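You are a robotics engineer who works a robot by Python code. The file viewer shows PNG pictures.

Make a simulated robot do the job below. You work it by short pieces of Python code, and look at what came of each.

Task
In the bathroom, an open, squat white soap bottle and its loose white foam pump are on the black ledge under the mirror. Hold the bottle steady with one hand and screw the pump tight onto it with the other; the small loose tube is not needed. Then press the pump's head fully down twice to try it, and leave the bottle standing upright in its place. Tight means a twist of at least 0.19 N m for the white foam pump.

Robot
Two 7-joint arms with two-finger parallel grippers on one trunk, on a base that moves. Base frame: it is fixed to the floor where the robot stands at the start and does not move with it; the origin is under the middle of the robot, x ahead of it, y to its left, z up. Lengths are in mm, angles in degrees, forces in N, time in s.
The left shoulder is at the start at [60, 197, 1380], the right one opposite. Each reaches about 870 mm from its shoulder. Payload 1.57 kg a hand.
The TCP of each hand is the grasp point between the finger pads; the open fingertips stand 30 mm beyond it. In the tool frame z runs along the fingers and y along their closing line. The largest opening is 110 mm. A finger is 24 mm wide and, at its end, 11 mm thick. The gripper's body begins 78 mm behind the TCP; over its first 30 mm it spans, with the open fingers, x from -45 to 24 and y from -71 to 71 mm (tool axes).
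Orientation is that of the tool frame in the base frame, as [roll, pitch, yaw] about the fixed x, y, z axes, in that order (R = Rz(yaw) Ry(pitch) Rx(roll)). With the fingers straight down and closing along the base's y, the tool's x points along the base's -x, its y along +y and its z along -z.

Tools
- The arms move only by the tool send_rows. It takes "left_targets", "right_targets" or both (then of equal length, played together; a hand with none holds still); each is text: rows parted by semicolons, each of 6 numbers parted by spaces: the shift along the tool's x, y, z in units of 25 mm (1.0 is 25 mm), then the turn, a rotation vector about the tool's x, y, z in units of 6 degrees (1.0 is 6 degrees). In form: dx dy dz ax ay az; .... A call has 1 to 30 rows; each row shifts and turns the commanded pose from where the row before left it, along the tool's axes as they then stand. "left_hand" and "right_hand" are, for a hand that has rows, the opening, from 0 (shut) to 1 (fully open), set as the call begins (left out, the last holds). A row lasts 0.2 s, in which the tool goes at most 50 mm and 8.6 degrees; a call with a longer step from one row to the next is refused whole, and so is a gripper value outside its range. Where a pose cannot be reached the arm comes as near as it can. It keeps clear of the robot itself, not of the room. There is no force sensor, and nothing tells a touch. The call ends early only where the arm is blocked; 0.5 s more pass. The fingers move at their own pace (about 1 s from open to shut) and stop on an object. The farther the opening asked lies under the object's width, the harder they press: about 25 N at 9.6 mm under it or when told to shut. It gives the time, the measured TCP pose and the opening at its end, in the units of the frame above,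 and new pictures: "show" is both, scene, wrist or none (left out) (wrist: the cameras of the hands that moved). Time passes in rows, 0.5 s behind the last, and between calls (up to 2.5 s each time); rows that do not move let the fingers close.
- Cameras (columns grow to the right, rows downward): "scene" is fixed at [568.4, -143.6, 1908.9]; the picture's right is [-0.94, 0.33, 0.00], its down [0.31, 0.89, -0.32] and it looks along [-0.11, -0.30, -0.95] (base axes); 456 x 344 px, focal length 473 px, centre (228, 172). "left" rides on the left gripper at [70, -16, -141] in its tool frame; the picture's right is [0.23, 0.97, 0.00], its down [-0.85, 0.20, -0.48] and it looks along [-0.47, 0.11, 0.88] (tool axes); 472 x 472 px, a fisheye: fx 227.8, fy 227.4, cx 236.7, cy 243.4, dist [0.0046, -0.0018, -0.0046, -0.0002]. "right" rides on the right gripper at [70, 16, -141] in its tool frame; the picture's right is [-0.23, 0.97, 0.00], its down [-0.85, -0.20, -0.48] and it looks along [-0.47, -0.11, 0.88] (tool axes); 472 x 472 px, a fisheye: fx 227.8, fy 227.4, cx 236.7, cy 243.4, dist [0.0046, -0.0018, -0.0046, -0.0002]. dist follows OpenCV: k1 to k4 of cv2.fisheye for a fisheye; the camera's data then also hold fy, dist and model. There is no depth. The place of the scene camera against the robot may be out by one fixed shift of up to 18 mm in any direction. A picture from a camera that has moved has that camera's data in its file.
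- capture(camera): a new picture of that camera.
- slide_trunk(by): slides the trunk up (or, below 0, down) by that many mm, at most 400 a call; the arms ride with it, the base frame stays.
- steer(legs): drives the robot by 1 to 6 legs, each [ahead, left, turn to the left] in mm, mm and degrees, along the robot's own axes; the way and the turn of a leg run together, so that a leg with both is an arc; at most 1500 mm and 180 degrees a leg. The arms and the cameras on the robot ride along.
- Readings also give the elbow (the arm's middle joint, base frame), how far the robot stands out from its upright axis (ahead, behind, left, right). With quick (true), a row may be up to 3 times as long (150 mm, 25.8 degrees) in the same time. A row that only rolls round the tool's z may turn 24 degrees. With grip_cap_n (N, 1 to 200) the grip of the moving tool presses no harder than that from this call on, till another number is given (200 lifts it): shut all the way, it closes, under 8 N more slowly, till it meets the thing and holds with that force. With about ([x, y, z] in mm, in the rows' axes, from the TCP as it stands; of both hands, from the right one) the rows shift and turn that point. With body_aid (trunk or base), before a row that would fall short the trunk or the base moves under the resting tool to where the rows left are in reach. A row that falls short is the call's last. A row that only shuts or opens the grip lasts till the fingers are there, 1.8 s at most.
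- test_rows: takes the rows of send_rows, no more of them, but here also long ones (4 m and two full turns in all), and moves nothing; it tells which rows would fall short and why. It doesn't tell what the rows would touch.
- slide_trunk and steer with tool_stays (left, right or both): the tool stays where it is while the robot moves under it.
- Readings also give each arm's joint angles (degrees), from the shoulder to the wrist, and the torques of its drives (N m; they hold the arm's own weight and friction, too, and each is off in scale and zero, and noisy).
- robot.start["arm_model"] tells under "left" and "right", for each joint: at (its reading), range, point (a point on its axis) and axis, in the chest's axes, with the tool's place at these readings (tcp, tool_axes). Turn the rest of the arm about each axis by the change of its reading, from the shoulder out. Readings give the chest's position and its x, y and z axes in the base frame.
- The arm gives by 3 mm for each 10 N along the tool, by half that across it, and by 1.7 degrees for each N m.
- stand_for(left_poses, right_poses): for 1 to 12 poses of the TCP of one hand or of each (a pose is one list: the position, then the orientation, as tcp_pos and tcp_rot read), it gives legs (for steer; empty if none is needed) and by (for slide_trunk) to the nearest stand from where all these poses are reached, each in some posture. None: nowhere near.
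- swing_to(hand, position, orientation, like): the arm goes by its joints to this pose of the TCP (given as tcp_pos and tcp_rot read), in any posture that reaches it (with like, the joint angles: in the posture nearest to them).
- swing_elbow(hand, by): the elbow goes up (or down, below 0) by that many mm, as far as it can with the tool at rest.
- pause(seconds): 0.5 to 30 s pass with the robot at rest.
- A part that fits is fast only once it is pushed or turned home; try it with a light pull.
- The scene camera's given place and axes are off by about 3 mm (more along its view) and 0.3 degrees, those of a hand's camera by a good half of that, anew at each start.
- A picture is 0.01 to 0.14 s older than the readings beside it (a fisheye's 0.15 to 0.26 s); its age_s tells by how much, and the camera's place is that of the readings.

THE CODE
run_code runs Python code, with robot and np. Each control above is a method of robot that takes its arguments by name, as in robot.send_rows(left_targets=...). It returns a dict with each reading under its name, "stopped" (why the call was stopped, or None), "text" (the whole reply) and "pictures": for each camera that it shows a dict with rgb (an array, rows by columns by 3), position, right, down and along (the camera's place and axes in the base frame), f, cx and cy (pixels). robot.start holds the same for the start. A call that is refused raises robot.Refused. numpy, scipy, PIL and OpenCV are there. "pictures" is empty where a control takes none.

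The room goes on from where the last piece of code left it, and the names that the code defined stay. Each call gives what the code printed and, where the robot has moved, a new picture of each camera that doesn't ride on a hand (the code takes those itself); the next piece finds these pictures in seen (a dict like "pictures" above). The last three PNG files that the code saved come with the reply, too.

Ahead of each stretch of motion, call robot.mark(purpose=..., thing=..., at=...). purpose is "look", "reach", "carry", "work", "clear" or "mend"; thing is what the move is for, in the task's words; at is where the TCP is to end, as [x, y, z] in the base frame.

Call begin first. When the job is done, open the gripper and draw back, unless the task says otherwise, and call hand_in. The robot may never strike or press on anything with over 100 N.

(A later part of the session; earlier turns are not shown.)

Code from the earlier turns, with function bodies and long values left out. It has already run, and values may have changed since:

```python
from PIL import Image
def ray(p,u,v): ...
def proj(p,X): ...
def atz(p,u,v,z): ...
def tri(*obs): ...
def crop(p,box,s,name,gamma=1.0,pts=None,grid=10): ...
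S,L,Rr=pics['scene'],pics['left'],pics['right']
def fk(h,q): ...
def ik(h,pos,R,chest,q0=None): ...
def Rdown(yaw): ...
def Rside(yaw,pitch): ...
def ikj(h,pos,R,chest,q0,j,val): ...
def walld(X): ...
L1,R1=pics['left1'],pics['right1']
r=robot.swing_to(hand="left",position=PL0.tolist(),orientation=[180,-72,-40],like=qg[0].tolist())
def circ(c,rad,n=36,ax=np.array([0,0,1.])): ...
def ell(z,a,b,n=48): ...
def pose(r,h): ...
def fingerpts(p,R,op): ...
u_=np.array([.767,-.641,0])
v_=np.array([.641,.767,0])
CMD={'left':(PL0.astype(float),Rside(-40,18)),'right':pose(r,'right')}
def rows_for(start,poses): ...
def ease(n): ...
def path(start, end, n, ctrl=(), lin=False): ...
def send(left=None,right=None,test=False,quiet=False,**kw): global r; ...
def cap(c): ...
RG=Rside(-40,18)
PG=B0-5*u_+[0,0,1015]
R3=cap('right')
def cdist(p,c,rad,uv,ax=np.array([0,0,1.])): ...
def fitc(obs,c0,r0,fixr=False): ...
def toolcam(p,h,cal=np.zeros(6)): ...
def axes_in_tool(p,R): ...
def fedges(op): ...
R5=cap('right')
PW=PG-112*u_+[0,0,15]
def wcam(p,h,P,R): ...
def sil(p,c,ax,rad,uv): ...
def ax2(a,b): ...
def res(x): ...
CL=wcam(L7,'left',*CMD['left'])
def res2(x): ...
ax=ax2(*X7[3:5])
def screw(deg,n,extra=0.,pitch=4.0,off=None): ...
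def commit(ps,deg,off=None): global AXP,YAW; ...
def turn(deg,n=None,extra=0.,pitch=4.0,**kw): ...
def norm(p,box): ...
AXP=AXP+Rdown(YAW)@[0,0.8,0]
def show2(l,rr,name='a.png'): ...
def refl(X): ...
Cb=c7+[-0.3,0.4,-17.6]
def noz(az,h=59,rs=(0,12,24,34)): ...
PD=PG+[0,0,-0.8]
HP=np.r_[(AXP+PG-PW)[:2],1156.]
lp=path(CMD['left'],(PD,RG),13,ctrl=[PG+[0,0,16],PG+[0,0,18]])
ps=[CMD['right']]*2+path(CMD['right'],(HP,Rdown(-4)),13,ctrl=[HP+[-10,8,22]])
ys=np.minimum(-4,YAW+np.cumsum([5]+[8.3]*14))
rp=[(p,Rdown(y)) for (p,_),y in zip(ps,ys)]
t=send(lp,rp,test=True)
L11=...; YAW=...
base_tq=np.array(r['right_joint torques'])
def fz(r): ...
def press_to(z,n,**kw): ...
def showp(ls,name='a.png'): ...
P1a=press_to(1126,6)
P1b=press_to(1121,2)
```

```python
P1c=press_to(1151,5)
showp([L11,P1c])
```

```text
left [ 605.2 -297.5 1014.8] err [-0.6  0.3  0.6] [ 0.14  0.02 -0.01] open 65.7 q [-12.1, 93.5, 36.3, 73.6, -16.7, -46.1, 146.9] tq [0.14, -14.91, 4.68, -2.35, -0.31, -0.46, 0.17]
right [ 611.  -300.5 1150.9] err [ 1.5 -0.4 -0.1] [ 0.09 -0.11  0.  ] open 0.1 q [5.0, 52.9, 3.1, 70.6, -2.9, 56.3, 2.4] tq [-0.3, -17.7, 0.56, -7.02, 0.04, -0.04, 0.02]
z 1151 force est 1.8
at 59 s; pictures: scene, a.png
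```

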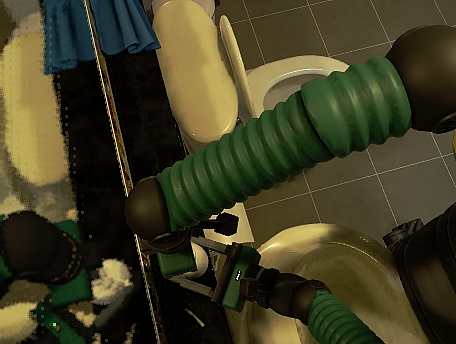

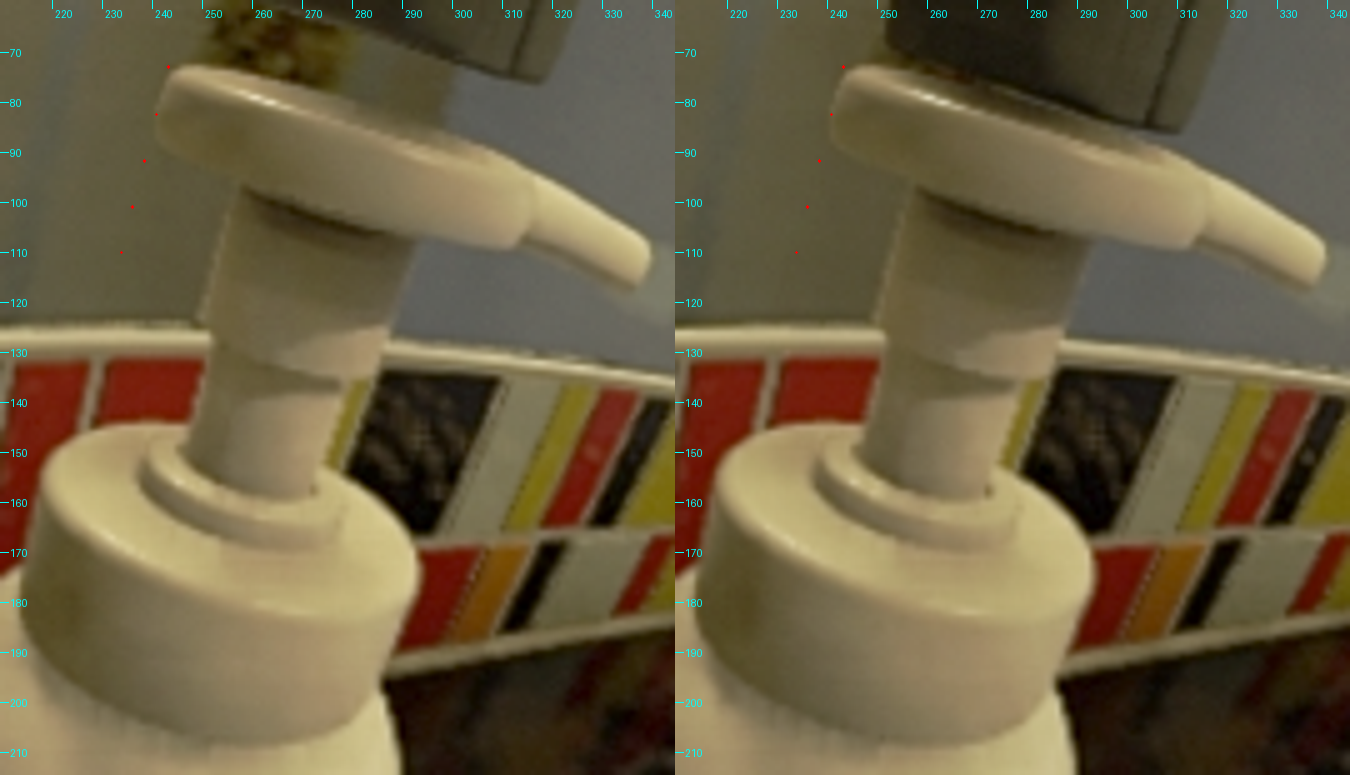

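```python
P2a=press_to(1121,6)
showp([P1b,P2a])
```

```text
left [ 605.1 -297.5 1014.7] err [-0.7  0.3  0.5] [ 0.18 -0.02 -0.02] open 65.7 q [-12.3, 94.0, 36.3, 72.6, -16.9, -45.6, 147.1] tq [-0.44, -15.88, 5.51, -1.81, -0.73, -0.91, 0.16]
right [ 610.1 -300.6 1133.1] err [ 0.6 -0.5 12.1] [-0.13 -0.49  0.1 ] open 0.1 q [5.0, 55.2, 2.9, 70.2, -3.0, 54.2, 2.4] tq [-0.3, -3.53, -0.37, 0.05, -0.01, -0.44, 0.06]
z 1121 force est 27.6
at 60 s; pictures: scene, a.png
```

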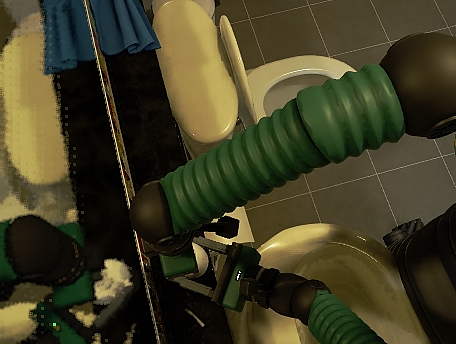

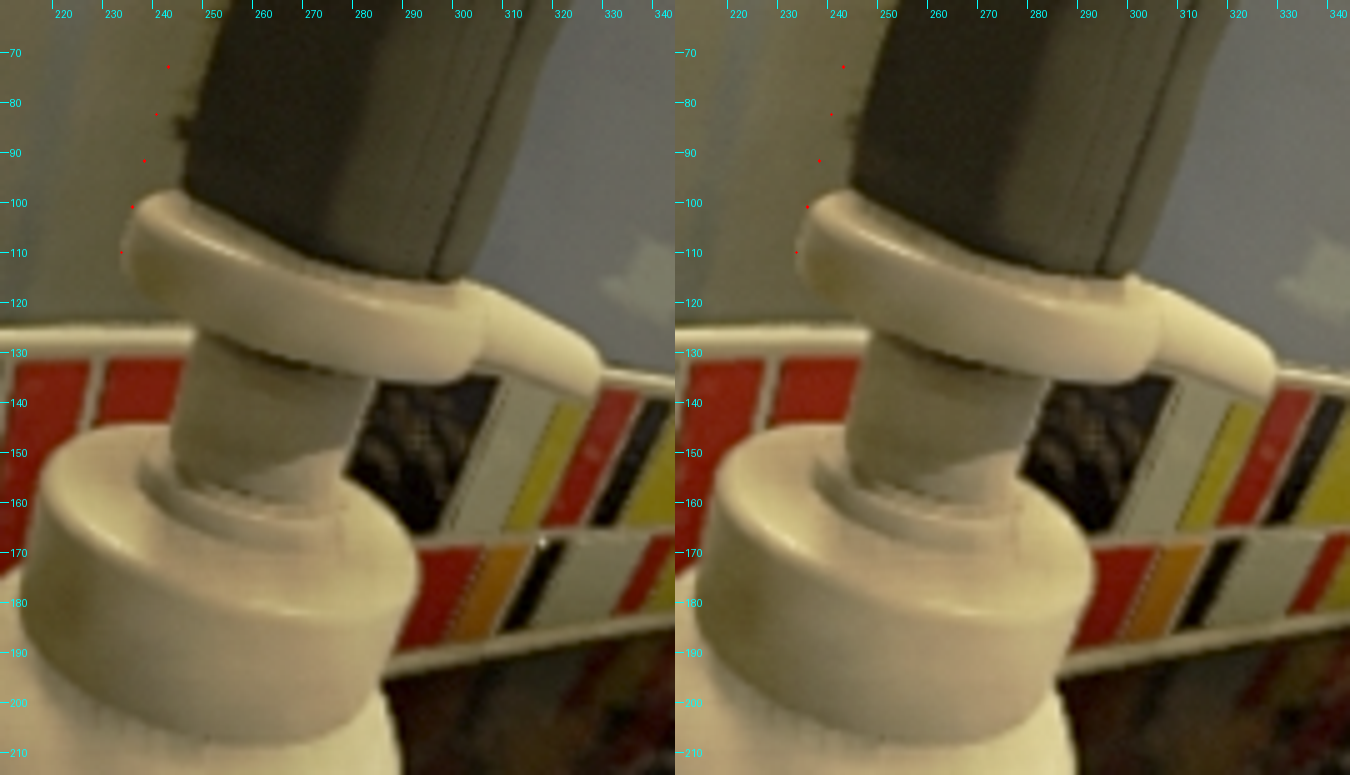

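```python
PRe=np.array([450,-440,1260.]);PLe=np.array([487,-208,1075.])
robot.mark(purpose="clear",thing="soap bottle with its foam pump",at=PRe.round().tolist())
up=np.r_[CMD['right'][0][:2],1172.]
send([CMD['left']],path(CMD['right'],(up,Rdown(-4)),6),left_hand=0.82)
assert r['left_opening']>85
lp=path(CMD['left'],(PLe,RG),11,ctrl=[PG-80*u_+[0,0,10]])
rp=path(CMD['right'],(PRe,Rdown(-4)),12,ctrl=[up+[-70,-30,60]])
t=send(lp,rp,test=True)
if 'every row' in t['text']:
    send(lp,rp,right_hand=0.75)
Lf=cap('left');Sf=cap('scene');Rf=cap('right')
crop(Lf,(0,0,472,472),2,'a.png',0.7,grid=0)
b=(120,120,260,344);W=Image.new('RGB',(1120,896));W.paste(crop(S,b,4,None,0.7),(0,0));W.paste(crop(Sf,b,4,None,0.7),(560,0));W.save('b.png')
crop(Rf,(0,0,472,472),2,'c.png',0.55,grid=0)
```

```text
left [ 606.6 -297.8 1014.8] err [ 0.8 -0.   0.6] [ 0.25  0.05 -0.02] open 89.7 q [-12.2, 93.6, 36.3, 73.4, -16.6, -46.1, 146.8] tq [0.39, -16.4, 5.31, -3.3, -0.47, -1.04, 0.03]
right [ 609.2 -299.4 1170.1] err [-0.3  0.7 -1.9] [ 0.09 -0.11  0.1 ] open 0.1 q [4.9, 50.9, 3.0, 70.5, -2.8, 58.4, 2.4] tq [-0.01, -18.07, 0.39, -6.5, -0.03, 0.11, -0.05]
every row is in reach
left [ 487.7 -208.3 1074.3] err [ 0.7 -0.3 -0.7] [ 0.22  0.07 -0.12] open 89.7 q [0.9, 79.9, 35.0, 117.1, -16.2, -70.3, 140.6] tq [0.88, -13.87, 5.25, -0.58, -0.77, -1.09, 0.0]
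right [ 448.5 -441.  1259.2] err [-1.5 -1.  -0.8] [ 0.29 -0.12  0.2 ] open 82.5 q [26.6, 22.1, 3.2, 103.5, -1.1, 54.3, -19.1] tq [-0.35, -13.35, -0.32, -6.73, -0.05, 0.05, 0.11]
at 64 s; pictures: scene, a.png, b.png, c.png
```

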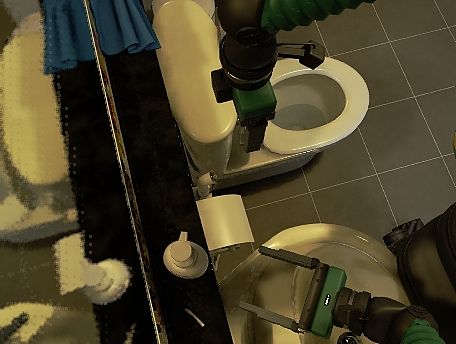

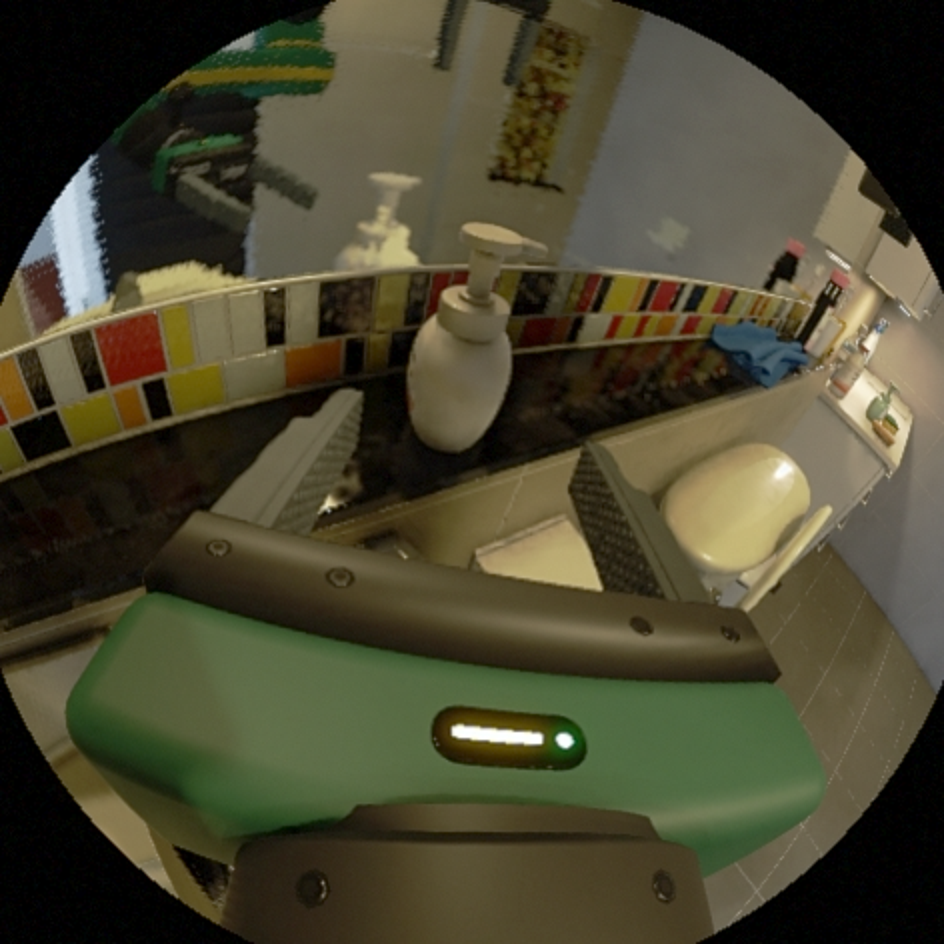

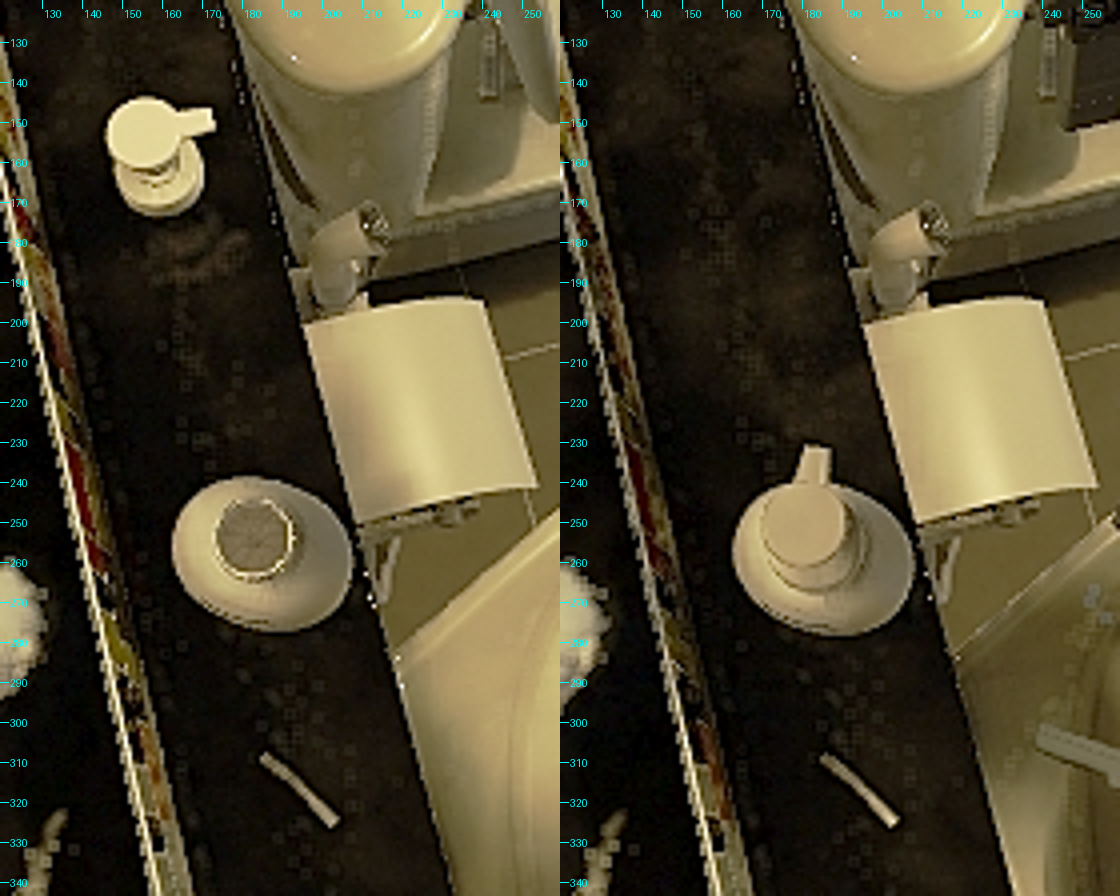

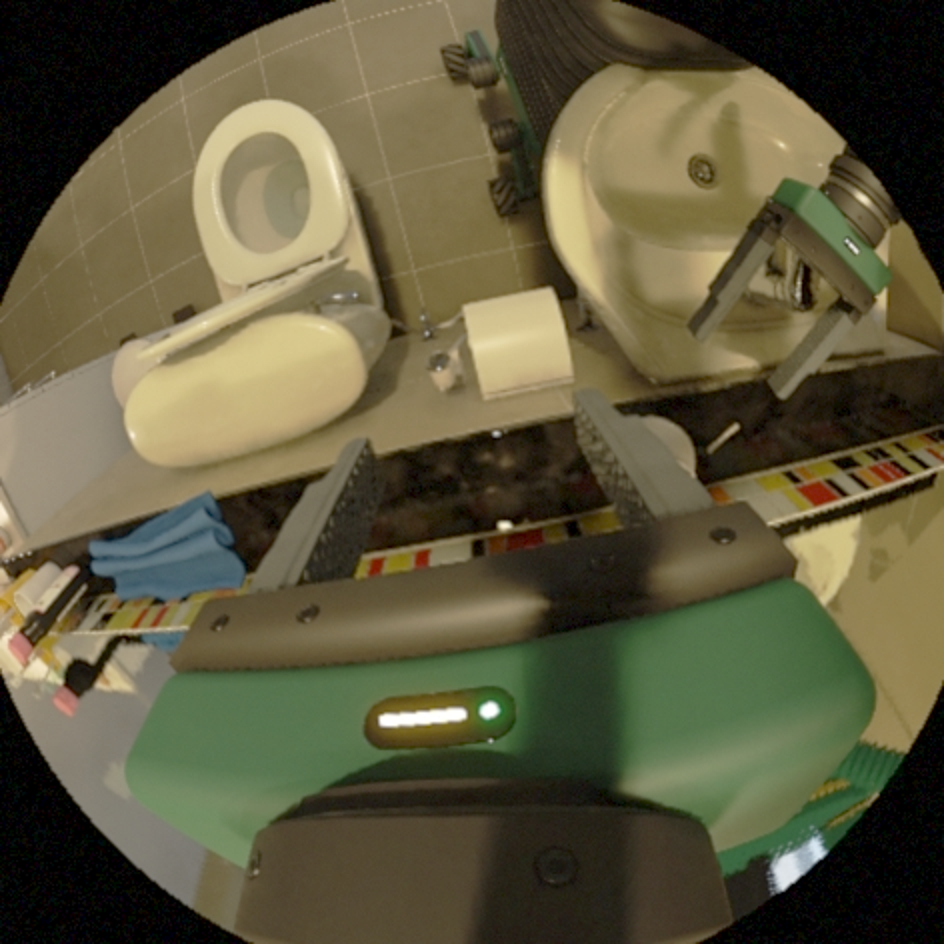

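```python
b=(240,20,380,135);W=Image.new('RGB',(1400,575));W.paste(crop(R3,b,5,None,0.45),(0,0));W.paste(crop(R5,b,5,None,0.4),(700,0));W.save('a.png')
for z in(0,150,300): print(z,[atz(R3,u,v,z).round() for u,v in[(305,72),(312,95),(335,100)]],atz(R1,307,138,z).round())
```

```text
0 [array([295., -28.,   0.]), array([433., -28.,   0.]), array([480., 101.,   0.])] [350. -61.   0.]
150 [array([323., -82., 150.]), array([444., -82., 150.]), array([486.,  32., 150.])] [ 337. -106.  150.]
300 [array([ 350., -136.,  300.]), array([ 455., -136.,  300.]), array([491., -38., 300.])] [ 324. -151.  300.]
at 64 s; pictures: a.png
```

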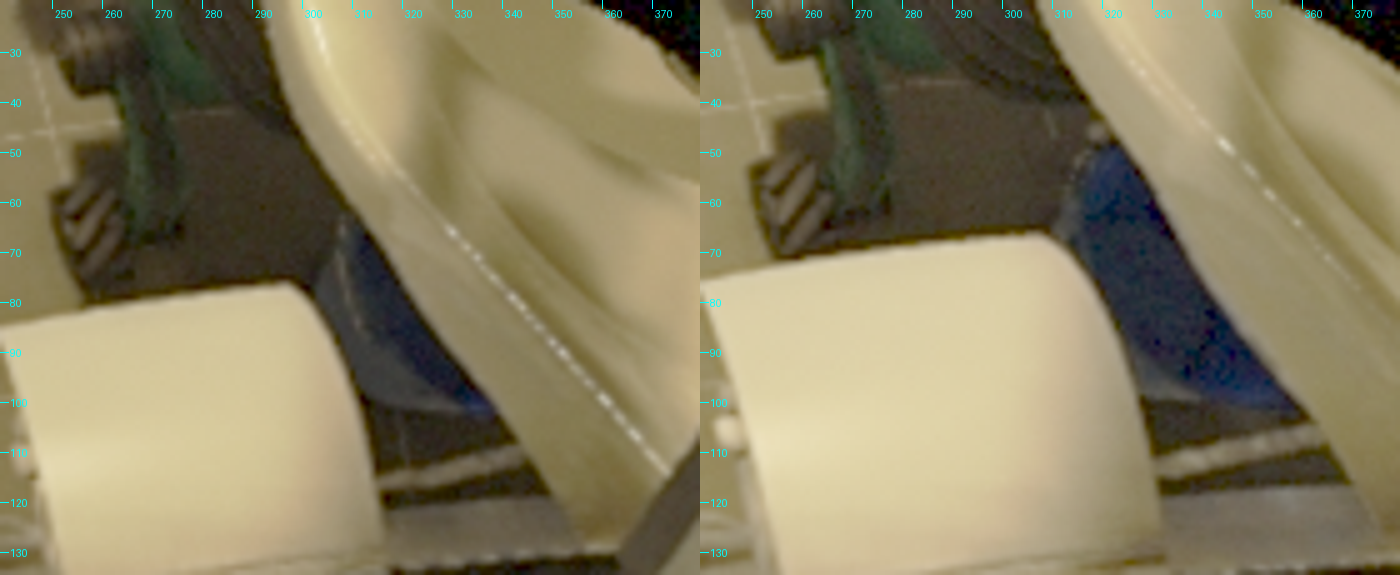

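Request:
hand_in()

```text
Handed in.
```

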